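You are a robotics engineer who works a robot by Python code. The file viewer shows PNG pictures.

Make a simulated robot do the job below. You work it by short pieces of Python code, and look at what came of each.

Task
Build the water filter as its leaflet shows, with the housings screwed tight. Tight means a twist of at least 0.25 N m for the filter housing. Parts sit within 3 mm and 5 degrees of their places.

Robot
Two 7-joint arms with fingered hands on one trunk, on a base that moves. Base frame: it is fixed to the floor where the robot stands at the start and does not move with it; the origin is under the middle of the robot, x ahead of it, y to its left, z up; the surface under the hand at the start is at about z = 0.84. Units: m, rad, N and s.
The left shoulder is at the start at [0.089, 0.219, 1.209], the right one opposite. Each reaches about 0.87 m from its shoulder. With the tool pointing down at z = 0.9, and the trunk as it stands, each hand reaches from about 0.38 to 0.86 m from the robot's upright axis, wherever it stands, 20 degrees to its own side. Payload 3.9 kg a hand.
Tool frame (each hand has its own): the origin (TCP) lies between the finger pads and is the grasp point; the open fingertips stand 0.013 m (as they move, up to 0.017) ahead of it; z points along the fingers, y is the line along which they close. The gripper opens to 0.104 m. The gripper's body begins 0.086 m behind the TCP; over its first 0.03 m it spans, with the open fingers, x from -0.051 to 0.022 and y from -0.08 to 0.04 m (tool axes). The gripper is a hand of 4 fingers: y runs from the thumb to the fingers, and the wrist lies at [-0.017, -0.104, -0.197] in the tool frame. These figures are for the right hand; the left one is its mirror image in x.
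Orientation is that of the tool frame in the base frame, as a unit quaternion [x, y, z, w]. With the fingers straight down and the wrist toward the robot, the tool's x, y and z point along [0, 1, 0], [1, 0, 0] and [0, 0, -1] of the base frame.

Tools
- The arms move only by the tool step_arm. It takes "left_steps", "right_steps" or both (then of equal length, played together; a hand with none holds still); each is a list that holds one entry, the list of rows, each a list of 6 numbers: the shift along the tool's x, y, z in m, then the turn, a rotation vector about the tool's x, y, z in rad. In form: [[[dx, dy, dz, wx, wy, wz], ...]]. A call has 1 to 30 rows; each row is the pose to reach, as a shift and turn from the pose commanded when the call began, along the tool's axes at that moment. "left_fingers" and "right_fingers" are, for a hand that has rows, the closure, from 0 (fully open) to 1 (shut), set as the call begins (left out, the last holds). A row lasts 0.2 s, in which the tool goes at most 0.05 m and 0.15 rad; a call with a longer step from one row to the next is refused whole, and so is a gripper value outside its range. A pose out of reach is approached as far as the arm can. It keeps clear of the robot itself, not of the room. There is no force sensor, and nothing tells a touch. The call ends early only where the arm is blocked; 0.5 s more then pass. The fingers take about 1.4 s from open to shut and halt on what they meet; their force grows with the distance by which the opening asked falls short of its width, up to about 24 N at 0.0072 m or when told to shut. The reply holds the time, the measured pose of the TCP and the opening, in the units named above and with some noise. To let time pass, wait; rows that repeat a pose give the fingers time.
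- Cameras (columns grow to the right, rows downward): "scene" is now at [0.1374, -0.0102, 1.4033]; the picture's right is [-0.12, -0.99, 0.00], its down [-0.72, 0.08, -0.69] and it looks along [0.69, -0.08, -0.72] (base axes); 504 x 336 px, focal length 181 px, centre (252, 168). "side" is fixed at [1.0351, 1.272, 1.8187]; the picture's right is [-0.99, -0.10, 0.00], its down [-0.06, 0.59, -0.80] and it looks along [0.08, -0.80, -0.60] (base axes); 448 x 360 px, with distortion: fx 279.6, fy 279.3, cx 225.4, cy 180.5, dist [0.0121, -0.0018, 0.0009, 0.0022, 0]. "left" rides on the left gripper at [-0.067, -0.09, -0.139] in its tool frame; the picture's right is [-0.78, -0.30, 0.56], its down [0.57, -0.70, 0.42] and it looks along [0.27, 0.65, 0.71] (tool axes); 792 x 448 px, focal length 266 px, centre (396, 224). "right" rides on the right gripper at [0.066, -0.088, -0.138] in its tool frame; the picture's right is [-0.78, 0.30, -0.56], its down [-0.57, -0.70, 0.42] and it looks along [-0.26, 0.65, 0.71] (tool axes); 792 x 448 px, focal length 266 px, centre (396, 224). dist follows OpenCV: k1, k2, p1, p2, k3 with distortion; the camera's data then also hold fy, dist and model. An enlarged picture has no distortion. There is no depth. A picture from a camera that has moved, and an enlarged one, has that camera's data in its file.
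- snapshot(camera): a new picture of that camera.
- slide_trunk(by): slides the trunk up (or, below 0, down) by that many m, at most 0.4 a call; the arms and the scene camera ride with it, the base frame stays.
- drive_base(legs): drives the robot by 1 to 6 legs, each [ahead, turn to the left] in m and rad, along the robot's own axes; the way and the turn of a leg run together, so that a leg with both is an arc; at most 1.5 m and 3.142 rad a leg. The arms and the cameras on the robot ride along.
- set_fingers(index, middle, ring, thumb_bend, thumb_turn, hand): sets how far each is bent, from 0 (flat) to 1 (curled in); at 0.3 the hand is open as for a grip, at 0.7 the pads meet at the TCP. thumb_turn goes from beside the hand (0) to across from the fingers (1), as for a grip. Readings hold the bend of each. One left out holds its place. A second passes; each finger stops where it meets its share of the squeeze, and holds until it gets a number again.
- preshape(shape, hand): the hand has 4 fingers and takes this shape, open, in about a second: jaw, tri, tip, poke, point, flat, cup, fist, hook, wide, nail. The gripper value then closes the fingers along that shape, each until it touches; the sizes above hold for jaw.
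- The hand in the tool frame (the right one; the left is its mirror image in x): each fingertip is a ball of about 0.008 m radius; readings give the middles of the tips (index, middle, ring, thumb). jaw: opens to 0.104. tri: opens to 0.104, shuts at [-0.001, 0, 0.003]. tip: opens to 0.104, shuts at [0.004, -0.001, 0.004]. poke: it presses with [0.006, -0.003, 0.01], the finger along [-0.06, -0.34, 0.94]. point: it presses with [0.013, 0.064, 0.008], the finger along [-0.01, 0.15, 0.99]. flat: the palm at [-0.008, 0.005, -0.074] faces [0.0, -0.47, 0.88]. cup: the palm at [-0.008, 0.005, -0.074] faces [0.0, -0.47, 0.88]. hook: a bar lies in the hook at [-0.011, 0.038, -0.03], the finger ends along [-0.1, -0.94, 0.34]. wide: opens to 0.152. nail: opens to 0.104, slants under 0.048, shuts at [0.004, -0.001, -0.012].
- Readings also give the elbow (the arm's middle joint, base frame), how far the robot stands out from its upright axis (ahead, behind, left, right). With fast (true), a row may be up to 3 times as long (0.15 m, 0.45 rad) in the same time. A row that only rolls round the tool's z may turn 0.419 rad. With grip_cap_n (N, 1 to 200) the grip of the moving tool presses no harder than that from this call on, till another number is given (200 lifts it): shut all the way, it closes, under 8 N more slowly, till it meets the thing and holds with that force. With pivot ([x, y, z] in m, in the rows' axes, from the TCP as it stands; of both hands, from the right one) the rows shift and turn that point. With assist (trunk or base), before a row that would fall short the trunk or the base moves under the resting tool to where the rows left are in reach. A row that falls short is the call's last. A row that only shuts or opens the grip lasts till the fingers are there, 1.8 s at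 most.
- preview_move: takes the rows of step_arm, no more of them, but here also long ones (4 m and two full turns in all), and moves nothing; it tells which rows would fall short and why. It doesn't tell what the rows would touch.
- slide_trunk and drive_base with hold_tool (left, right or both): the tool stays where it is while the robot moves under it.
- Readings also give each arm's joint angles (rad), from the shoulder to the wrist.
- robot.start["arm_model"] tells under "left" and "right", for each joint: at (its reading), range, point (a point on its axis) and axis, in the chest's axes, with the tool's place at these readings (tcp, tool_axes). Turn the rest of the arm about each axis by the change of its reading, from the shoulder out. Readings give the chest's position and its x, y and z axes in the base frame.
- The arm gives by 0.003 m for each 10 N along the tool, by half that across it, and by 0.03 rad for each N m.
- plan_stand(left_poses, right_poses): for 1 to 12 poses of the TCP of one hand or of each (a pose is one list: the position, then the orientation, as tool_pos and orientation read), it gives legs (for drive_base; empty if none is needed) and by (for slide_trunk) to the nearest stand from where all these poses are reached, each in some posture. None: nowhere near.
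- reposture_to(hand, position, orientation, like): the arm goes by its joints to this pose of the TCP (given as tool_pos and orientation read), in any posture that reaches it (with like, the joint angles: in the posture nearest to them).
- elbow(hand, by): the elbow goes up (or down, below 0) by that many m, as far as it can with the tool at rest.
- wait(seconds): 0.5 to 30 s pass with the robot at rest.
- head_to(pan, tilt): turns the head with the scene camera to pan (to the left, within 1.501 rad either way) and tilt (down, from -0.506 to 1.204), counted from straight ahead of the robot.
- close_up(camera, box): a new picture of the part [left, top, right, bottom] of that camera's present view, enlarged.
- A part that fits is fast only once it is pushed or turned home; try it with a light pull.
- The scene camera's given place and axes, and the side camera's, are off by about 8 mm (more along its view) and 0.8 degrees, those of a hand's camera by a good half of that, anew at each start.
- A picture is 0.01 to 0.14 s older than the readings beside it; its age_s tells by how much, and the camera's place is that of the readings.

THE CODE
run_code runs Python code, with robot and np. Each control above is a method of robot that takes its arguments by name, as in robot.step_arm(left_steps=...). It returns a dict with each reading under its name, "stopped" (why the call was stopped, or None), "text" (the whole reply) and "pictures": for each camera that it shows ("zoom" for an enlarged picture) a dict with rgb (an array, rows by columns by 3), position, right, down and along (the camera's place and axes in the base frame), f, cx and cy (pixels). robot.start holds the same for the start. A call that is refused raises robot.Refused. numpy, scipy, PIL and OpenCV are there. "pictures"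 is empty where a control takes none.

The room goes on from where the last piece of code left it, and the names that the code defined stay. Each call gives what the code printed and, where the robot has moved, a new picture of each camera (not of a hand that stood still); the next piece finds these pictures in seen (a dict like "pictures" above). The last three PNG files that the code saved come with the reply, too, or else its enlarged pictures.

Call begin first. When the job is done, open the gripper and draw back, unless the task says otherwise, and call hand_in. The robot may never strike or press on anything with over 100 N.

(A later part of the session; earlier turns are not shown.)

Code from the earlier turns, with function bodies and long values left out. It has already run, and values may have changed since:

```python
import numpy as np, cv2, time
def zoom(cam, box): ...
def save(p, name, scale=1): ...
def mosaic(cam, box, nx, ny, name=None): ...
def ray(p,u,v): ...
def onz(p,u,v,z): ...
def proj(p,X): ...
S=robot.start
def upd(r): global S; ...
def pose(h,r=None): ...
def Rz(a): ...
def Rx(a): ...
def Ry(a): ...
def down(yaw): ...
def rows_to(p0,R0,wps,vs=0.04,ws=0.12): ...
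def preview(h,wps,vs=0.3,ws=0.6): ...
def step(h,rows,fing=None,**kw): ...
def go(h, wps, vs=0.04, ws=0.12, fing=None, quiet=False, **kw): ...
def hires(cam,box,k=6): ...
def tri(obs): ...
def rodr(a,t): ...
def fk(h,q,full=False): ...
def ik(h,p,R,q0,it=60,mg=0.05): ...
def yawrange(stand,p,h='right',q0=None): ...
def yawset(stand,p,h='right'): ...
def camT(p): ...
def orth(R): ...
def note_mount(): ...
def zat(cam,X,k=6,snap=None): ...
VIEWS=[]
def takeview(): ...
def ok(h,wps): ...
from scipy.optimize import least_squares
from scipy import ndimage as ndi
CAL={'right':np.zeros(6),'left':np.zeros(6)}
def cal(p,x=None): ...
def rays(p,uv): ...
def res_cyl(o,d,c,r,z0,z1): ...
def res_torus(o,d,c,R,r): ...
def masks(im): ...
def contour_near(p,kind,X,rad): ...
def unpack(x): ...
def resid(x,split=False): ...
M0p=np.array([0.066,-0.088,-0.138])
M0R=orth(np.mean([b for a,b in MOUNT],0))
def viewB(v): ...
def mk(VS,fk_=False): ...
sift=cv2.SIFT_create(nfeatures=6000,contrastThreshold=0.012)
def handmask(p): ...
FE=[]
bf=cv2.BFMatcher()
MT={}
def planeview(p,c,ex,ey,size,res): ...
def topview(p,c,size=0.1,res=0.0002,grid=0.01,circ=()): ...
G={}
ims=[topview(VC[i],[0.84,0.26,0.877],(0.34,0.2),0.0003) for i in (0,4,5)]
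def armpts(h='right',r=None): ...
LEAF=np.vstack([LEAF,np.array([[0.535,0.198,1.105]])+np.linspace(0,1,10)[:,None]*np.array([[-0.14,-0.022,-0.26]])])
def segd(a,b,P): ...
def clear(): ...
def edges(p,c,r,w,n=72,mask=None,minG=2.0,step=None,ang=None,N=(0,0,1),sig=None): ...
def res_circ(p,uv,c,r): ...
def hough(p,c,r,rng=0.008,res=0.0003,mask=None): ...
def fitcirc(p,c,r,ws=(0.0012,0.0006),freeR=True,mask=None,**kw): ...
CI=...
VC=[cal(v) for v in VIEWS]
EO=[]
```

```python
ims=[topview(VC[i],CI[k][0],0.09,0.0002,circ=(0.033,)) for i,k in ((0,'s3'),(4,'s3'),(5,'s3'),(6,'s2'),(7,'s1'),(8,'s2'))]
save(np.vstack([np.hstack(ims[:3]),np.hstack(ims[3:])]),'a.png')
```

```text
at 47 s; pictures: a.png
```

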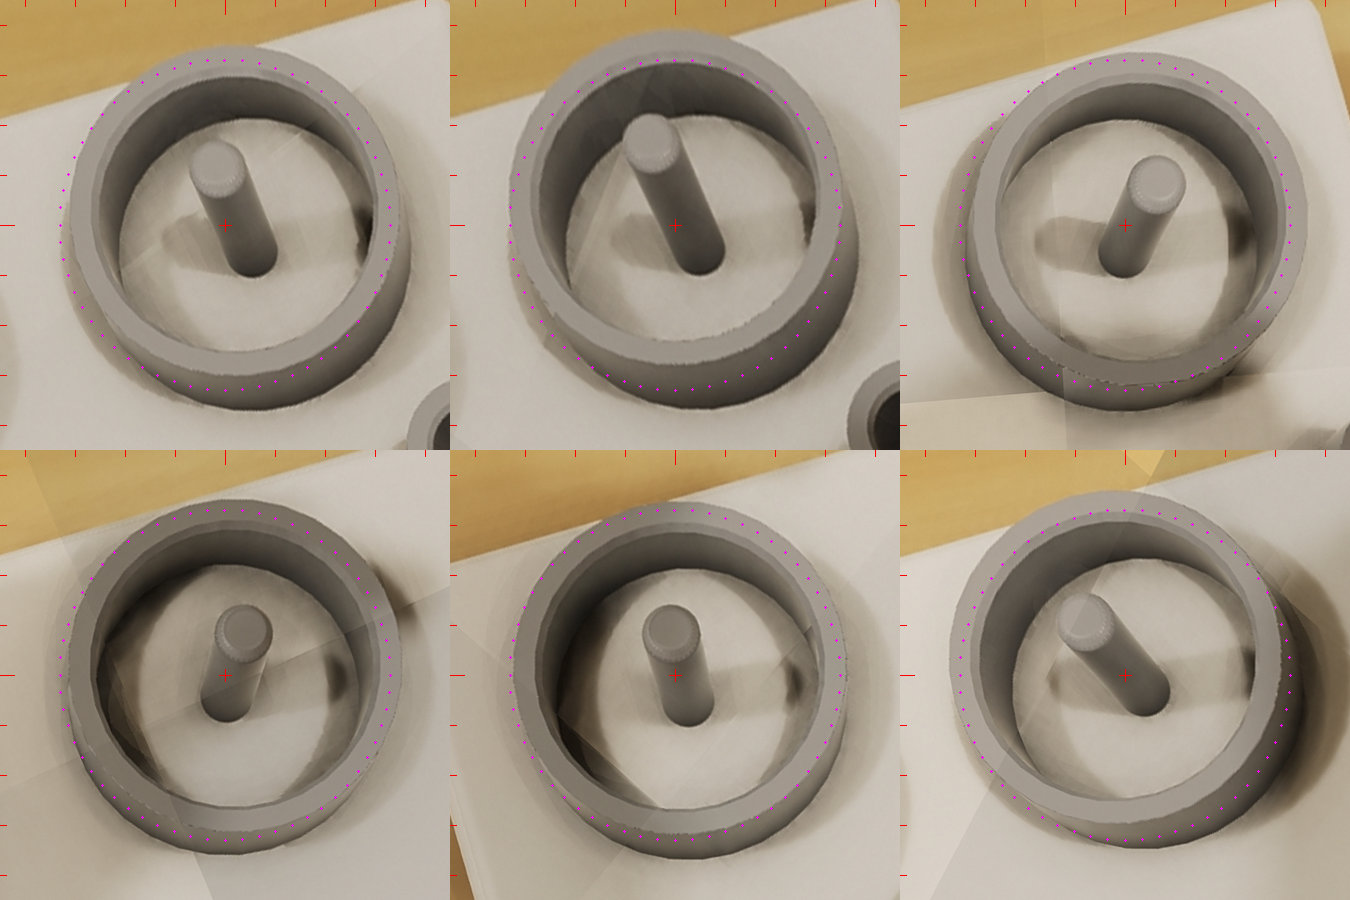

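```python
CI.update({'s1':([0.8345,0.3685,0.878],0.0326),'s2':([0.8635,0.2775,0.878],0.0326),'s3':([0.8905,0.1848,0.878],0.0326),
 'out':([0.8405,0.1355,0.887],0.0131),'gp':([0.791,0.3040,0.888],0.0096),'in':([0.767,0.381,0.889],0.0115),
 'g1':([0.7575,0.011,0.844],0.017),'g2':([0.8235,-0.092,0.844],0.017),'g3':([0.626,-0.2485,0.844],0.017)})
def detect(VC,rng=0.003,pr=False):
    EO=[]
    for i,v in enumerate(VC):
        mk_=handmask(v); H,W=v['rgb'].shape[:2]
        for k,(c,r) in CI.items():
            u=proj(v,c)[0]
            if not(20<u[0]<W-20 and 20<u[1]<H-20) or not mk_[int(u[1]),int(u[0])] or (np.array(c)-v['position'])@v['along']<0: continue
            c1=hough(v,c,r,rng)[0] if rng else c
            f=fitcirc(v,c1,r,mask=mk_,ws=(0.001,0.0005) if rng else (0.0005,0.0004))
            if f and len(f[2])>(44 if rng else 25):
                EO.append((i,k,f[2]))
                if pr: print(i,k,f[0],round(f[1]*1000,2),len(f[2]),round(f[3],3))
    return EO
EO=detect(VC); print([(i,k) for i,k,u in EO])
for v in VIEWS[len(FE):]:
    g=cv2.cvtColor(v['rgb'],cv2.COLOR_RGB2GRAY)
    kp,de=sift.detectAndCompute(g,handmask(v)); FE.append((np.array([k.pt for k in kp])+0.5,de,np.array([k.size for k in kp])))
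for i in range(len(VIEWS)):
    for j in range(max(i+1,6),len(VIEWS)):
        ms=[a for a,b in bf.knnMatch(FE[i][1],FE[j][1],k=2) if a.distance<0.75*b.distance and FE[i][2][a.queryIdx]<14]
        if len(ms)<8: continue
        a=FE[i][0][[m.queryIdx for m in ms]]; b=FE[j][0][[m.trainIdx for m in ms]]
        o1,d1=rays(VC[i],a); o2,d2=rays(VC[j],b)
        n=np.cross(o2-o1,d1); n/=np.linalg.norm(n,axis=1)[:,None]
        good=np.abs((n*d2).sum(1))<0.03; a,b=a[good],b[good]
        if len(a)<20: continue
        K=np.array([[VIEWS[i]['f'],0,VIEWS[i]['cx']],[0,VIEWS[i]['f'],VIEWS[i]['cy']],[0,0,1]])
        E,inl=cv2.findEssentialMat(a,b,K,cv2.RANSAC,0.999,1.0); inl=inl.ravel()>0
        MT[i,j]=(a[inl],b[inl])
MT={k:v for k,v in MT.items() if len(v[0])>=17}
ck=list(CI); NV=len(VIEWS)
def lite(v): return {k:v[k] for k in ('position','right','down','along','f','cx','cy')}
def ba(VS,sp=0.001,sr=0.002,freef=False):
    VS=[lite(v) for v in VS]
    def un(x): return x[:6],x[6:6+6*NV].reshape(NV,6),x[6+6*NV:-3].reshape(-1,4),x[-3:]
    def cams(x):
        m,dv,cc,intr=un(x); out=[]
        for i in range(NV):
            p=cal(VS[i],m+dv[i]); p['f']=p['f']*(1+intr[0]); p['cx']+=intr[1]*1000; p['cy']+=intr[2]*1000; out.append(p)
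        return out
    def f(x,split=False):
        m,dv,cc,intr=un(x); Cs=cams(x); a=[];b=[]
        for i,k,uv in EO:
            c=cc[ck.index(k)]; a.append(res_circ(Cs[i],uv[::2],c[:3],c[3])/0.00015)
        for (i,j),(p,q) in MT.items():
            o1,d1=rays(Cs[i],p); o2,d2=rays(Cs[j],q)
            n=np.cross(o2-o1,d1); n/=np.linalg.norm(n,axis=1)[:,None]; b.append((n*d2).sum(1)/0.0008)
        if split: return a,b
        e=np.concatenate(a+b); e=np.sign(e)*np.sqrt(2*np.log1p(e*e/2))
        zs=cc[:,2]
        return np.r_[e,(dv[:,:3]/sp).ravel(),(dv[:,3:]/sr).ravel(),m[:3]/0.01,m[3:]/0.02,intr/(0.02 if freef else 1e-6),(zs[0]-zs[1])/1e-4,(zs[1]-zs[2])/1e-4,(zs[6]-zs[7])/1e-4,(zs[7]-zs[8])/1e-4]
    x0=np.r_[CAL['right'],np.zeros(6*NV),np.ravel([list(CI[k][0])+[CI[k][1]] for k in ck]),0,0,0]
    s=least_squares(f,x0,x_scale=0.001,max_nfev=60)
    m,dv,cc,intr=un(s.x); a,b=f(s.x,True)
    print('cost',s.cost,'mount',m[:3]*1000,np.degrees(m[3:]),'intr',intr,'circ rms',np.concatenate(a).std()*0.15,'epi',np.median(np.abs(np.concatenate(b)))*0.8)
    print(np.c_[dv[:,:3]*1000,np.degrees(dv[:,3:])].round(2)); print(dict(zip(ck,cc)))
    return m,dv,cc,cams(s.x)
t0=time.time()
RA=ba(VIEWS); RB=ba([viewB(v) for v in VIEWS]); print(time.time()-t0)
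```

```text
[(0, 's2'), (0, 's3'), (0, 'out'), (0, 'gp'), (0, 'g1'), (0, 'g2'), (1, 'g1'), (1, 'g2'), (2, 'g2'), (3, 's3'), (3, 'out'), (3, 'g1'), (3, 'g2'), (3, 'g3'), (4, 's2'), (4, 's3'), (4, 'out'), (4, 'gp'), (4, 'in'), (4, 'g1'), (5, 's2'), (5, 's3'), (5, 'out'), (5, 'gp'), (6, 's1'), (6, 's2'), (6, 's3'), (6, 'gp'), (6, 'in'), (6, 'g1'), (7, 's1'), (7, 's2'), (7, 'out'), (7, 'gp'), (7, 'in'), (8, 's2'), (8, 's3'), (8, 'out'), (8, 'gp')]
cost 535.3061224688379 mount [ -1.8958   1.9977 -11.2491] [-0.0966  0.1737 -0.1159] intr [-0. -0. -0.] circ rms 0.0969798007627889 epi 0.22539334606969108
[[ 0.5  -0.8  -0.7   0.07 -0.07 -0.07]
 [-0.79  0.02  1.03  0.08  0.06  0.05]
 [ 0.2   0.43 -0.71  0.03  0.02  0.03]
 [ 0.08  0.97  0.48  0.08  0.09  0.05]
 [-0.81 -1.14  0.71 -0.1  -0.19 -0.01]
 [-0.2  -0.59  1.17  0.03 -0.02 -0.05]
 [ 0.44  0.31 -0.35 -0.06  0.08  0.06]
 [ 0.28 -0.11 -0.41 -0.05  0.03 -0.06]
 [ 0.32  0.89 -1.31 -0.09  0.   -0.  ]]
{'s1': array([0.833 , 0.3664, 0.8782, 0.0327]), 's2': array([0.86  , 0.2757, 0.8783, 0.0327]), 's3': array([0.887 , 0.1849, 0.8783, 0.0327]), 'out': array([0.8373, 0.1358, 0.8864, 0.0131]), 'gp': array([0.7872, 0.3033, 0.8865, 0.0097]), 'in': array([0.7643, 0.3802, 0.8864, 0.0117]), 'g1': array([0.7552, 0.0116, 0.8446, 0.0169]), 'g2': array([ 0.8218, -0.0895,  0.8446,  0.0169]), 'g3': array([ 0.6274, -0.2468,  0.8446,  0.0169])}
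cost 535.1464518920151 mount [ -2.6697   2.5317 -10.5559] [-0.0854  0.1576 -0.0747] intr [ 0. -0. -0.] circ rms 0.09702092458303087 epi 0.21995636151955766
[[ 0.12  1.95  1.46  0.04  0.03  0.01]
 [-0.37 -0.34 -0.42 -0.07  0.09 -0.06]
 [ 0.05 -0.38 -0.2   0.07  0.07  0.11]
 [-0.56  0.01 -0.14  0.06  0.06 -0.04]
 [-0.22 -0.63  0.49 -0.07 -0.17 -0.14]
 [ 0.48  0.05 -0.38  0.06  0.05  0.02]
 [ 0.76 -0.15 -0.47 -0.06 -0.07  0.06]
 [ 0.61 -0.02  0.04 -0.04 -0.09  0.02]
 [-0.87 -0.52 -0.47  0.01  0.02  0.01]]
{'s1': array([0.8316, 0.3659, 0.8778, 0.0327]), 's2': array([0.8587, 0.2749, 0.8778, 0.0327]), 's3': array([0.8857, 0.1841, 0.8778, 0.0328]), 'out': array([0.8358, 0.1348, 0.886 , 0.0132]), 'gp': array([0.7858, 0.3027, 0.886 , 0.0097]), 'in': array([0.7629, 0.3798, 0.886 , 0.0117]), 'g1': array([0.7535, 0.0106, 0.8442, 0.0169]), 'g2': array([ 0.8202, -0.0908,  0.8442,  0.0169]), 'g3': array([ 0.6254, -0.2481,  0.8442,  0.0169])}
48.615686655044556
at 47 s; pictures: none, as the robot has not moved
```

```python
mA,mB=RA[0].copy(),RB[0].copy(); CAL['right']=mA
cc=(RA[2]+RB[2])/2; LM={k:(cc[i,:3].copy(),float(cc[i,3])) for i,k in enumerate(ck)}; print(LM)
MCp=M0p+M0R@mB[:3]; MCR=M0R@cv2.Rodrigues(mB[3:])[0]   # true camera in tool frame
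print(MCp,MCR)
def setpose(P,c,C):
    q=dict(P); q['position']=np.array(c); q['right'],q['down'],q['along']=np.array(C).T; return q
def fuse(P):
    a=cal(P,mA); ca,Ca=camT(a); t,R=P['tool']; cb,Cb=t+R@MCp,R@MCR
    return setpose(P,(ca+cb)/2,orth(Ca+Cb))
def toolof(P):
    c,C=camT(P); R=C@MCR.T; return c-R@MCp,R
def intool(P): return setpose(P,MCp,MCR)
def look(box=(250,170,520,420),k=6,w=True):
    if w: upd(robot.wait(seconds=0.5))
    P=hires('right',list(box),k); P['tool']=pose('right'); P['tips']=np.array(S['right_fingertips']); P['gap']=S['right_finger_gap']
    return fuse(P)
def drawtips(P,im=None):
    im=P['rgb'].copy() if im is None else im; T=intool(P)
    for t in P['tips']:
        u=proj(T,t)[0]; rr=0.008/np.linalg.norm(t-MCp)*P['f']
        cv2.circle(im,(int(u[0]),int(u[1])),int(rr),(0,255,255),1); cv2.circle(im,(int(u[0]),int(u[1])),2,(0,255,255),-1)
    u=proj(T,[0,0,0])[0]; cv2.drawMarker(im,(int(u[0]),int(u[1])),(255,0,0),cv2.MARKER_CROSS,14,1)
    return im
def fing(v,n=1,**kw): return step('right',[[0,0,0,0,0,0]]*n,v,**kw)
go('right',((0.70,0.16,1.0),down(-10)))
r=upd(robot.preshape(shape='nail',hand='right'))
ims=[]
for v in (0.0,0.3,0.45,0.6,0.8,1.0):
    fing(v,2,grip_cap_n=5); P=look((300,170,500,400),3); print(v,S['right_finger_gap'],S['right_fingertips'],S['right_bend']); ims.append(drawtips(P))
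save(np.vstack([np.hstack(ims[:3]),np.hstack(ims[3:])]),'a.png')
```

```text
{'s1': (array([0.8323, 0.3661, 0.878 ]), 0.03267754087890663), 's2': (array([0.8593, 0.2753, 0.878 ]), 0.03270318027970086), 's3': (array([0.8864, 0.1845, 0.8781]), 0.03274419402833853), 'out': (array([0.8366, 0.1353, 0.8862]), 0.013156531535938279), 'gp': (array([0.7865, 0.303 , 0.8863]), 0.009697212898251472), 'in': (array([0.7636, 0.38  , 0.8862]), 0.011677741307393182), 'g1': (array([0.7544, 0.0111, 0.8444]), 0.016884906956686763), 'g2': (array([ 0.821 , -0.0902,  0.8444]), 0.016881341503051685), 'g3': (array([ 0.6264, -0.2475,  0.8444]), 0.016882381197116374)}
[ 0.0694 -0.0974 -0.143 ] [[-0.7742 -0.5731 -0.2686]
 [ 0.2948 -0.7021  0.6482]
 [-0.5601  0.4227  0.7125]]
right at [0.7023 0.1638 0.9987] err mm [ 2.3  3.8 -1.3] deg [ 0.06 -0.25  0.02] gap 0.104 t 47.8
0.0 0.098 [[0.0122, 0.0574, 0.0028], [-0.0113, -0.0036, -0.0457], [-0.0301, -0.0073, -0.0537], [-0.0004, -0.0602, 0.0012]] [0.32, 0.93, 0.95, 0.3, 0.98]
0.3 0.0718 [[0.0104, 0.0431, 0.0041], [-0.0113, -0.0036, -0.0457], [-0.0301, -0.0073, -0.0537], [0.0004, -0.0449, 0.0031]] [0.42, 0.93, 0.95, 0.42, 0.99]
0.45 0.0569 [[0.009, 0.0345, -0.006], [-0.0113, -0.0031, -0.046], [-0.03, -0.0073, -0.0532], [0.0007, -0.0377, -0.0073]] [0.53, 0.93, 0.95, 0.4, 1.0]
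0.6 0.0418 [[0.0098, 0.0264, -0.012], [-0.0113, -0.0031, -0.046], [-0.0303, -0.0067, -0.0537], [0.0009, -0.0303, -0.0128]] [0.64, 0.93, 0.95, 0.42, 1.0]
0.8 0.0204 [[0.0091, 0.0169, -0.0124], [-0.011, -0.0042, -0.0455], [-0.0303, -0.0067, -0.0537], [0.0015, -0.0189, -0.0137]] [0.72, 0.93, 0.95, 0.5, 1.0]
1.0 0.0 [[0.006, 0.0028, -0.0121], [-0.0108, -0.0028, -0.0523], [-0.0305, -0.0071, -0.061], [0.0003, -0.0076, -0.0126]] [0.76, 0.98, 1.0, 0.55, 1.0]
at 59 s; pictures: scene, right, side, a.png
```

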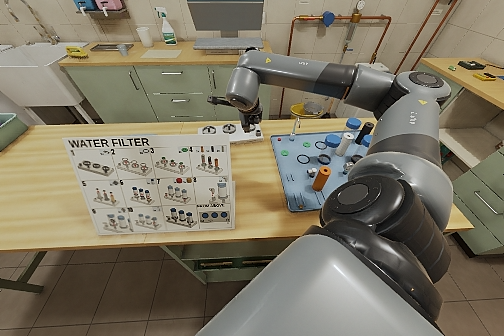

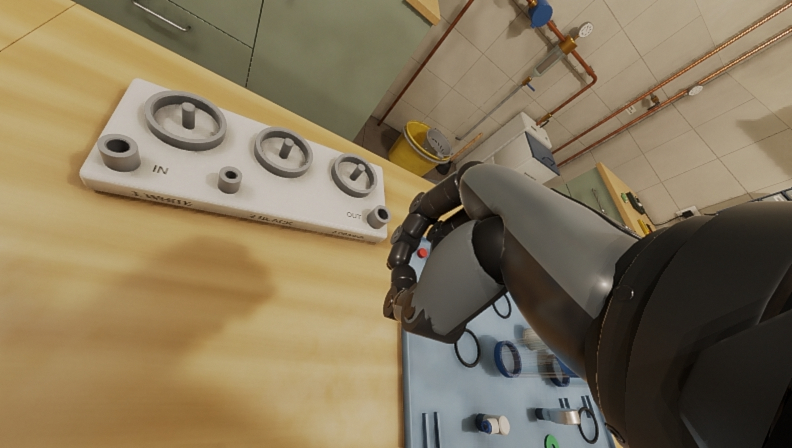

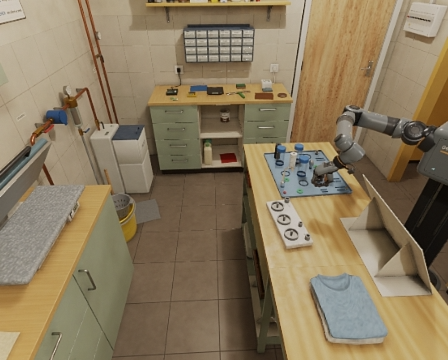

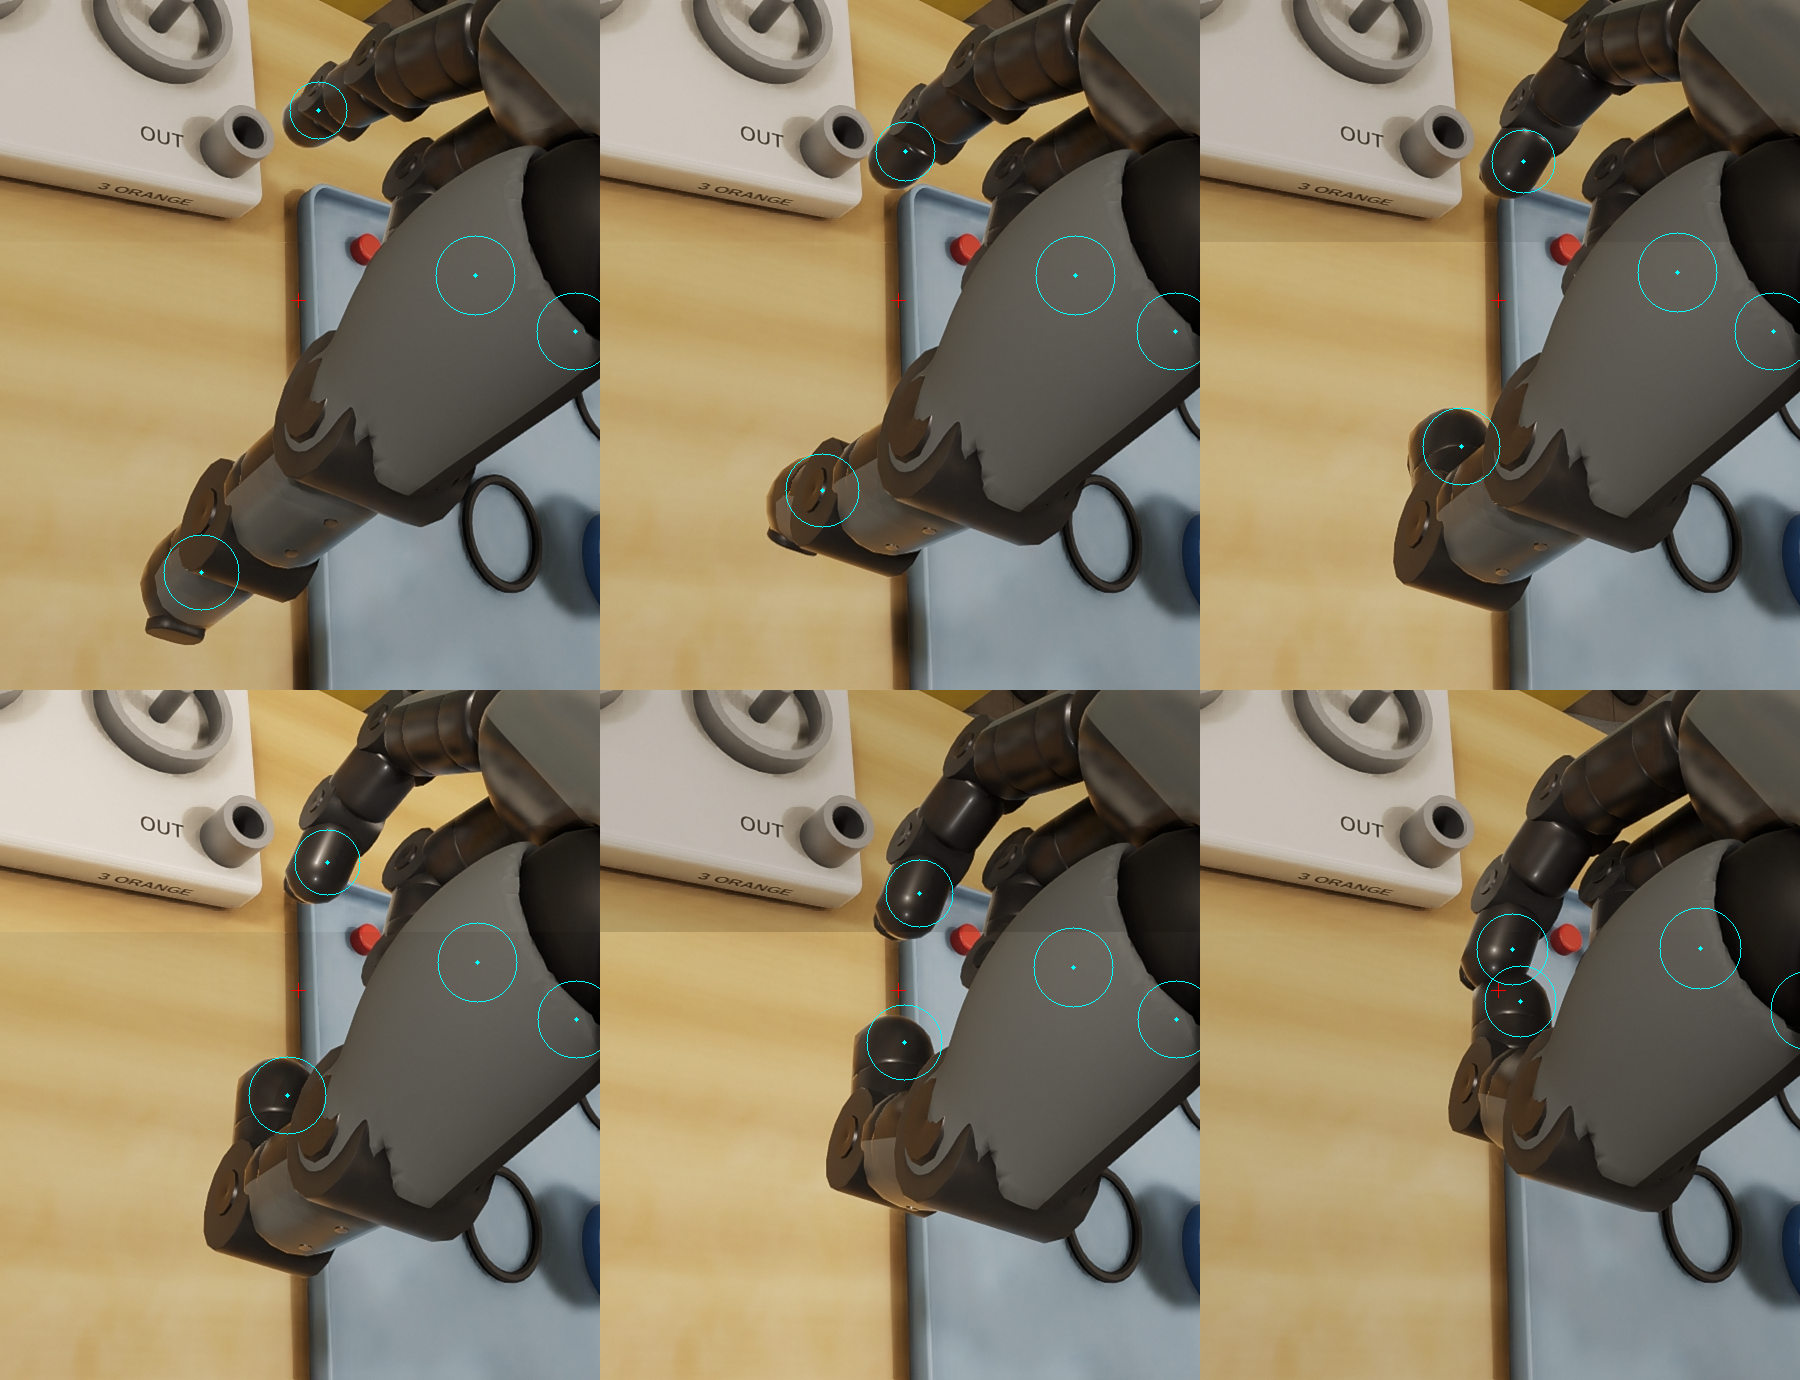

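```python
fing(0.5,2)
for p,yaw,tl in [((0.47,0.30,1.25),100,-25),((0.47,0.30,1.25),90,-25),((0.50,0.20,1.25),80,-25),((0.50,0.25,1.28),90,-20)]:
    R=down(yaw)@Ry(-tl)
    print(p,yaw,R[:,0].round(2),R[:,2].round(2),ok('right',[((0.70,0.10,1.25),down(10)),(p,R)]))
```

```text
right hand would fall short: row 9 (row 9: joint 6, 7 at its end (1 is at the shoulder); short by 0.01 m and 0.052 rad; another posture of the arm reaches the last pose; with assist the robot looks for a place from which the rows are in reach)
right fingertips at the last pose, as now bent (base frame): [[0.458, 0.332, 1.263], [0.498, 0.301, 1.288], [0.519, 0.302, 1.287], [0.479, 0.267, 1.26]]
(0.47, 0.3, 1.25) 100 [-0.89 -0.16  0.42] [-0.42 -0.07 -0.91] False
(0.47, 0.3, 1.25) 90 [-0.91  0.    0.42] [-0.42  0.   -0.91] True
(0.5, 0.2, 1.25) 80 [-0.89  0.16  0.42] [-0.42  0.07 -0.91] True
(0.5, 0.25, 1.28) 90 [-0.94  0.    0.34] [-0.34  0.   -0.94] True
at 60 s; pictures: scene, right, side
```

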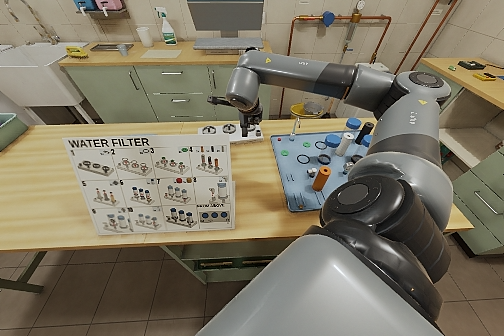

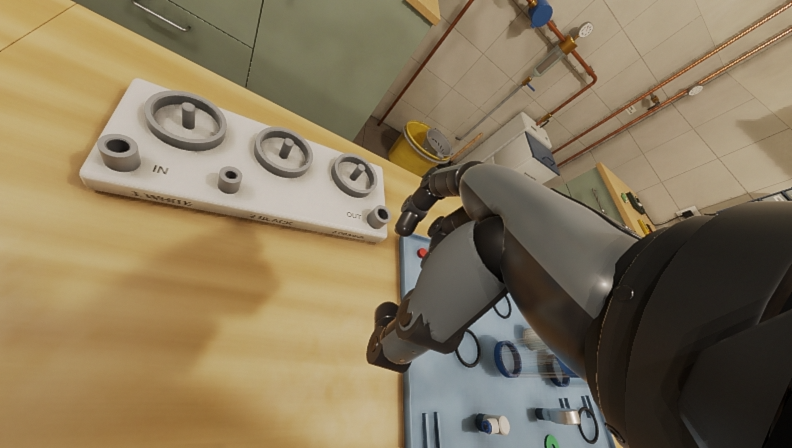

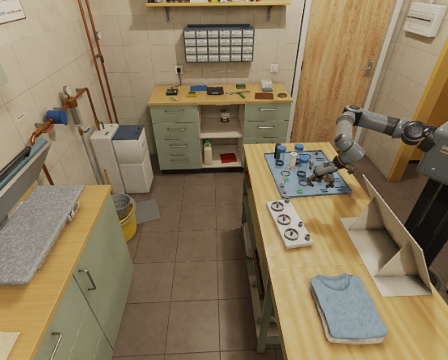

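```python
R=down(85)@Ry(22)
go('right',[((0.70,0.10,1.27),down(10)),((0.48,0.20,1.28),R)])
upd(robot.head_to(pan=-0.6,tilt=0.4)); print(clear())
def sideview(sz=(0.15,0.09),res=0.00025):
    upd(robot.wait(seconds=0.5)); t,R=pose('right'); z=zat('scene',t+R@[0,0,-0.02],4.0)
    tips=np.array(S['right_fingertips'])
    im=np.ascontiguousarray(planeview(z,t+R@[0.005,0,-0.015],-R[:,1],R[:,2],sz,res)); ny,nx=im.shape[:2]
    for tp in tips[[0,3]]:
        cv2.circle(im,(int(nx/2-tp[1]/res),int(ny/2+(tp[2]+0.015)/res)),int(0.008/res),(0,255,255),1)
    cv2.putText(im,'%s gap %.1f'%(S['right_shape'],S['right_finger_gap']*1000),(5,20),0,0.6,(255,0,0),2)
    print(S['right_shape'],S['right_finger_gap'],tips[[0,3]].tolist(), R.T@(z['position']-t))
    return im
ims=[]
for v in (0.35,0.47,0.55,0.68,0.86):
    fing(v,2); ims.append(sideview())
upd(robot.preshape(shape='tip',hand='right'))
for v in (0.45,0.68,0.86):
    fing(v,2); ims.append(sideview())
upd(robot.preshape(shape='tri',hand='right')); fing(0.47,2); ims.append(sideview())
save(np.vstack([np.hstack(ims[i:i+3]) for i in (0,3,6)]),'a.png')
```

```text
right at [0.4765 0.2006 1.2818] err mm [-3.5  0.6  1.8] deg [-0.08 -0.3  -0.13] gap 0.0524 t 65.0
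elbow [ 0.543 -0.147  1.207] leaf 0.321 q [0.759, 1.41, 0.033, 1.806, -1.047, 1.649, -2.95]
nail 0.0674 [[0.0115, 0.0397, 0.0011], [0.0002, -0.0429, -0.0003]] [ 0.3157 -0.1116 -0.0426]
nail 0.0553 [[0.0092, 0.0345, -0.0073], [0.0001, -0.0361, -0.0087]] [ 0.3157 -0.1116 -0.0426]
nail 0.0457 [[0.0103, 0.0302, -0.0108], [0.0004, -0.0316, -0.0134]] [ 0.3157 -0.1116 -0.0426]
nail 0.033 [[0.0085, 0.0236, -0.0121], [0.0005, -0.0246, -0.0134]] [ 0.3157 -0.1116 -0.0426]
nail 0.015 [[0.0083, 0.0149, -0.012], [0.0004, -0.0158, -0.0126]] [ 0.3157 -0.1116 -0.0426]
tip 0.0581 [[0.0106, 0.0349, 0.004], [-0.0003, -0.0373, 0.0029]] [ 0.3157 -0.1116 -0.0426]
tip 0.033 [[0.0085, 0.0224, 0.0046], [-0.0002, -0.0262, 0.003]] [ 0.3157 -0.1116 -0.0426]
tip 0.0108 [[0.0073, 0.0138, 0.0054], [0.0009, -0.0164, 0.0027]] [ 0.3157 -0.1116 -0.0426]
tri 0.0547 [[0.0103, 0.0347, 0.0038], [0.0002, -0.0366, 0.0033]] [ 0.3157 -0.1116 -0.0426]
at 86 s; pictures: scene, right, side, a.png
```

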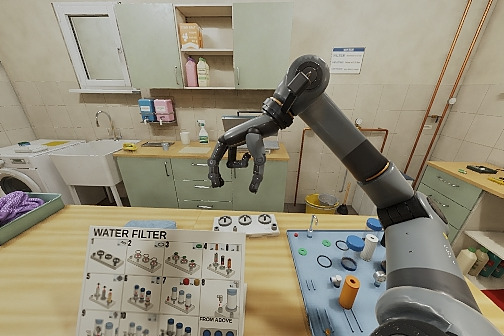

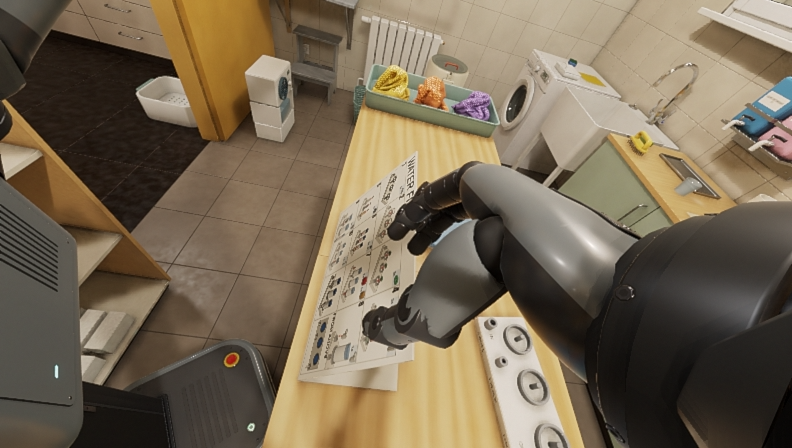

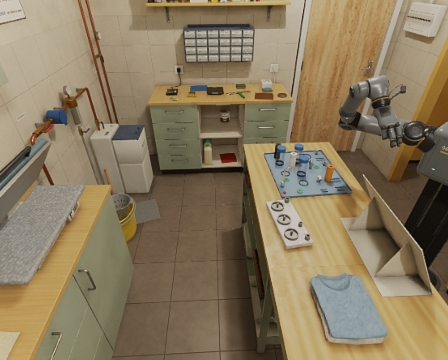

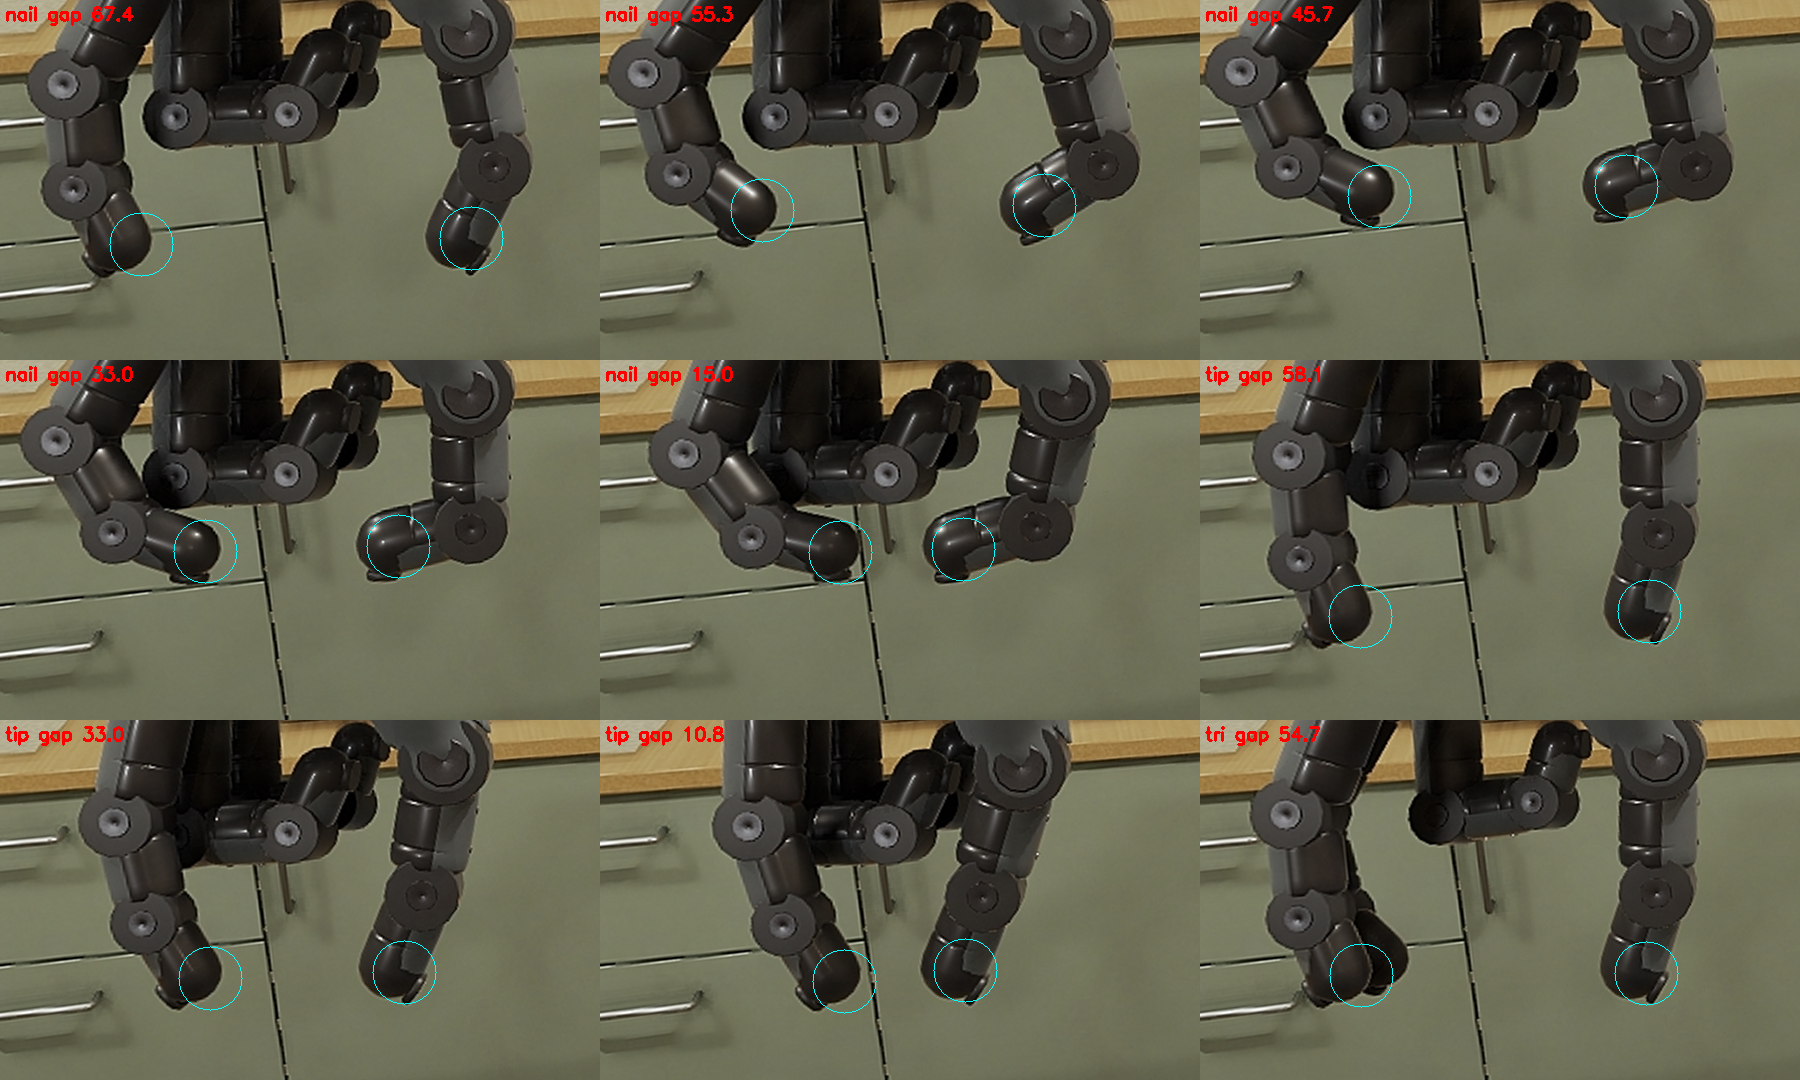

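```python
upd(robot.preshape(shape='nail',hand='right')); fing(0.5,1)
go('right',[((0.66,0.05,1.27),down(10)),((0.72,-0.1,1.15),down(-40))]); print(clear())
upd(robot.head_to(pan=-0.85,tilt=0.8))
V2=[]
for w in [((0.74,-0.33,1.07),down(-65)),((0.66,-0.42,1.05),down(-60)),((0.58,-0.36,1.05),down(-85)),((0.56,-0.2,1.06),down(-85))]:
    if ok('right',w):
        go('right',w); V2.append(look((0,60,450,448),4)); print(clear())
ims=[cv2.resize(v['rgb'],None,fx=0.42,fy=0.42,interpolation=cv2.INTER_AREA) for v in V2]
while len(ims)<4: ims.append(ims[0]*0)
save(np.vstack([np.hstack(ims[:2]),np.hstack(ims[2:4])]),'a.png')
```

```text
right at [ 0.7232 -0.0979  1.1473] err mm [ 3.2  2.1 -2.7] deg [ 0.26 -0.01 -0.05] gap 0.0525 t 93.7
elbow [ 0.43  -0.288  1.212] leaf 0.354 q [-0.7, 1.492, 1.173, 1.799, -2.133, 1.93, -1.92]
right at [ 0.7396 -0.3293  1.0716] err mm [-0.4  0.7  1.6] deg [0.09 0.14 0.07] gap 0.0525 t 97.0
elbow [ 0.361 -0.325  1.166] leaf 0.387 q [-0.86, 1.194, 1.262, 1.543, -2.398, 1.77, -2.021]
right at [ 0.6612 -0.4213  1.0501] err mm [ 1.2 -1.3  0.1] deg [0.   0.   0.13] gap 0.0525 t 98.9
elbow [ 0.27  -0.341  1.133] leaf 0.391 q [-0.981, 0.86, 1.424, 1.66, -2.379, 1.613, -2.3]
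right at [ 0.5803 -0.361   1.0493] err mm [ 0.3 -1.  -0.7] deg [-0.35  0.1   0.27] gap 0.0525 t 100.8
elbow [ 0.239 -0.34   1.129] leaf 0.391 q [-1.035, 0.77, 1.428, 2.007, -2.435, 2.011, -1.789]
right hand would fall short: row 1, 2 (row 1: joint 1, 6 at its end (1 is at the shoulder); short by 0.037 m and 0.0 rad; another posture of the arm reaches the last pose; with assist the robot looks for a place from which the rows are in reach)
right fingertips at the last pose, as now bent (base frame): [[0.572, -0.231, 1.071], [0.547, -0.196, 1.108], [0.528, -0.195, 1.116], [0.557, -0.164, 1.073]]
at 101 s; pictures: scene, right, side, a.png
```

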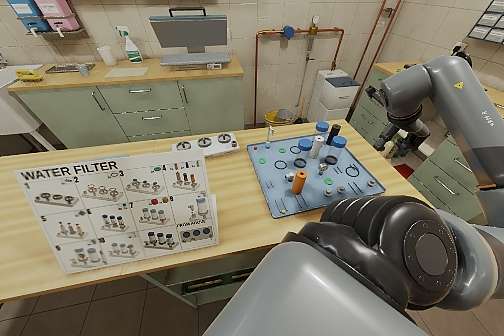

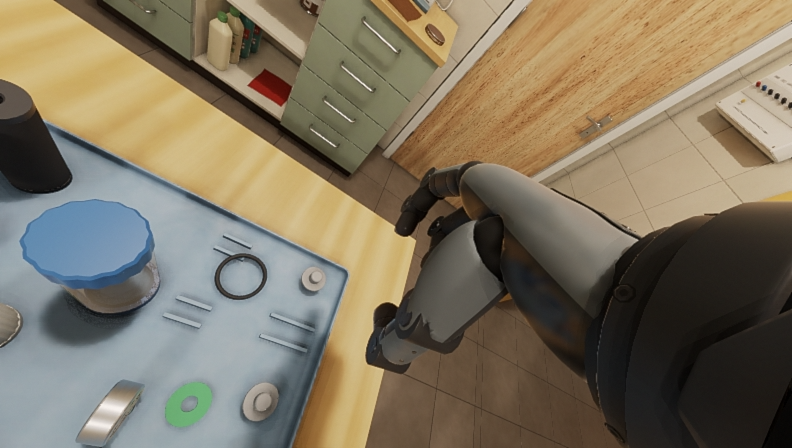

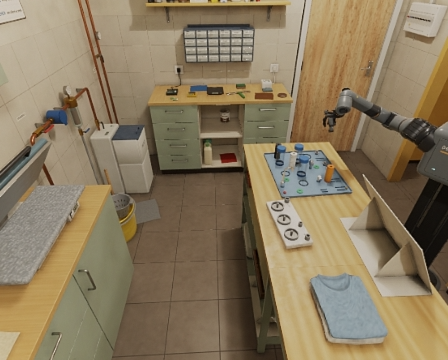

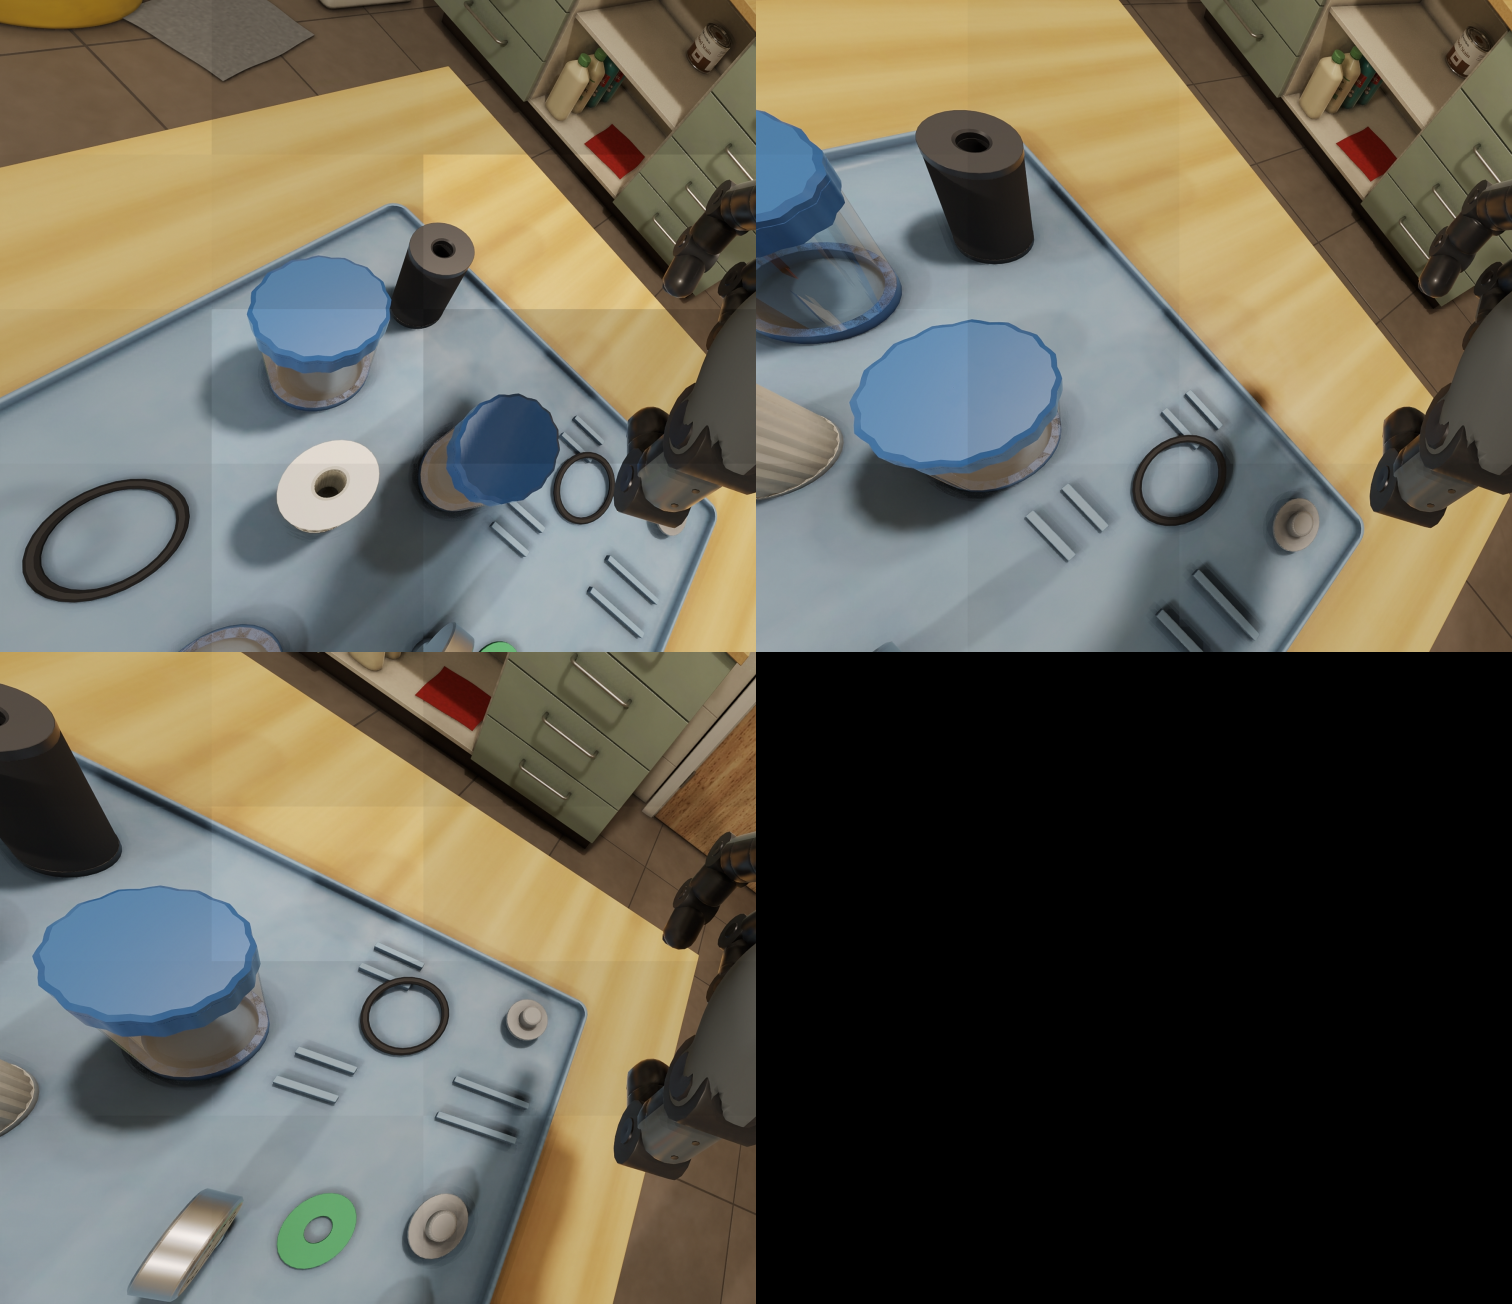

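```python
VR=[fuse(v) for v in VIEWS]
a=.42
print('black',tri([(V2[0],441/a,248/a),(V2[1],216/a,141/a)]))
print('white',tri([(V2[0],330/a,484/a),(VR[2],362/.3,267/.3),(VR[1],478/.3,302/.3)]))
print('h2',tri([(V2[0],506/a,447/a),(V2[1],200/a,392/a),(V2[2],146/a,298/a)]))
print('h3',tri([(V2[0],319/a,307/a),(VR[2],324/.3,189/.3)]))
print('h1',tri([(VR[1],441/.3,363/.3),(VR[2],365/.3,357/.3)]))
print('o3',tri([(V2[0],583/a,488/a),(V2[1],424/a,480/a),(V2[2],405/a,364/a)]))
print('c3',tri([(V2[1],544/a,523/a),(V2[2],530/a,366/a)]))
st=robot.start['pictures']['right']; st=dict(st); st['tool']=pose('right',robot.start); st=fuse(st)
print('orange',tri([(VR[2],(1028-564)/.3,500/.3),(st,199,211)]))
print('elbow',tri([(VR[2],(939-564)/.3,483/.3),(VR[1],371/.3,509/.3),(VR[0],963/.7,1209/.7)]))
print('faucet collar',tri([(VR[0],948/.7,720/.7),(VR[1],232/.3,294/.3)]),'top',tri([(VR[0],1028/.7,685/.7),(VR[1],252/.3,268/.3)]))
print('c2',tri([(V2[2],440/a,(1224-652)/a),(VR[1],529/.3,481/.3)]),'c1',tri([(VR[1],501/.3,521/.3),(st,260.5,292.5)]))
print('gauge',tri([(V2[2],186/a,(1245-652)/a),(VR[0],1212/.7,1182/.7)]))
print('yellow',onz(st,74,269,0.85))
ims=[topview(v,[0.671,-0.36,0.846],0.1,0.0002) for v in V2]+[topview(VR[2],[0.823,-0.156,0.8435],0.1),topview(V2[0],[0.823,-0.156,0.8435],0.1),topview(VR[1],[0.726,-0.067,0.8435],0.1)]
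save(np.vstack([np.hstack(ims[:3]),np.hstack(ims[3:])]),'a.png')
```

```text
black (array([ 0.8686, -0.3358,  0.9354]), [np.float64(0.0002866403012072059), np.float64(0.00028664030120750214)])
white (array([ 0.7794, -0.2273,  0.9389]), [np.float64(0.0006971704759754168), np.float64(0.00040950602677939664), np.float64(0.00039558280165236846)])
h2 (array([ 0.7432, -0.2936,  0.9594]), [np.float64(0.0006130468973168739), np.float64(0.001067034193648644), np.float64(0.001181426714463715)])
h3 (array([ 0.8544, -0.2596,  0.9544]), [np.float64(0.00010483371648370168), np.float64(0.00010483371648391265)])
h1 (array([ 0.7294, -0.1517,  0.9555]), [np.float64(0.0014731767028850653), np.float64(0.0014731767028850957)])
o3 (array([ 0.6699, -0.3608,  0.8441]), [np.float64(0.0006793415363619762), np.float64(0.0008672218687647789), np.float64(0.000977358502502672)])
c3 (array([ 0.6015, -0.4069,  0.8587]), [np.float64(0.00038466134996076323), np.float64(0.00038466134996055826)])
orange (array([ 0.5846, -0.1085,  0.9375]), [np.float64(0.0007078905162519828), np.float64(0.0007078905162520848)])
elbow (array([ 0.6401, -0.0936,  0.8729]), [np.float64(0.0013914958666297417), np.float64(0.0012032656347120742), np.float64(0.001233443778196244)])
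faucet collar (array([ 0.8465, -0.0204,  0.8773]), [np.float64(0.0005288631311617803), np.float64(0.0005288631311619593)]) top (array([ 0.8332, -0.0276,  0.9618]), [np.float64(0.0031904532362155937), np.float64(0.0031904532362154454)])
c2 (array([ 0.5735, -0.2742,  0.8583]), [np.float64(0.00047049457178209304), np.float64(0.0004704945717818981)]) c1 (array([ 0.5611, -0.2182,  0.8615]), [np.float64(0.0001310058736588189), np.float64(0.00013100587365863316)])
gauge (array([ 0.6665, -0.225 ,  0.8828]), [np.float64(4.5070319210385115e-05), np.float64(4.5070319210286656e-05)])
yellow [ 0.492 -0.043  0.85 ]
at 101 s; pictures: a.png
```

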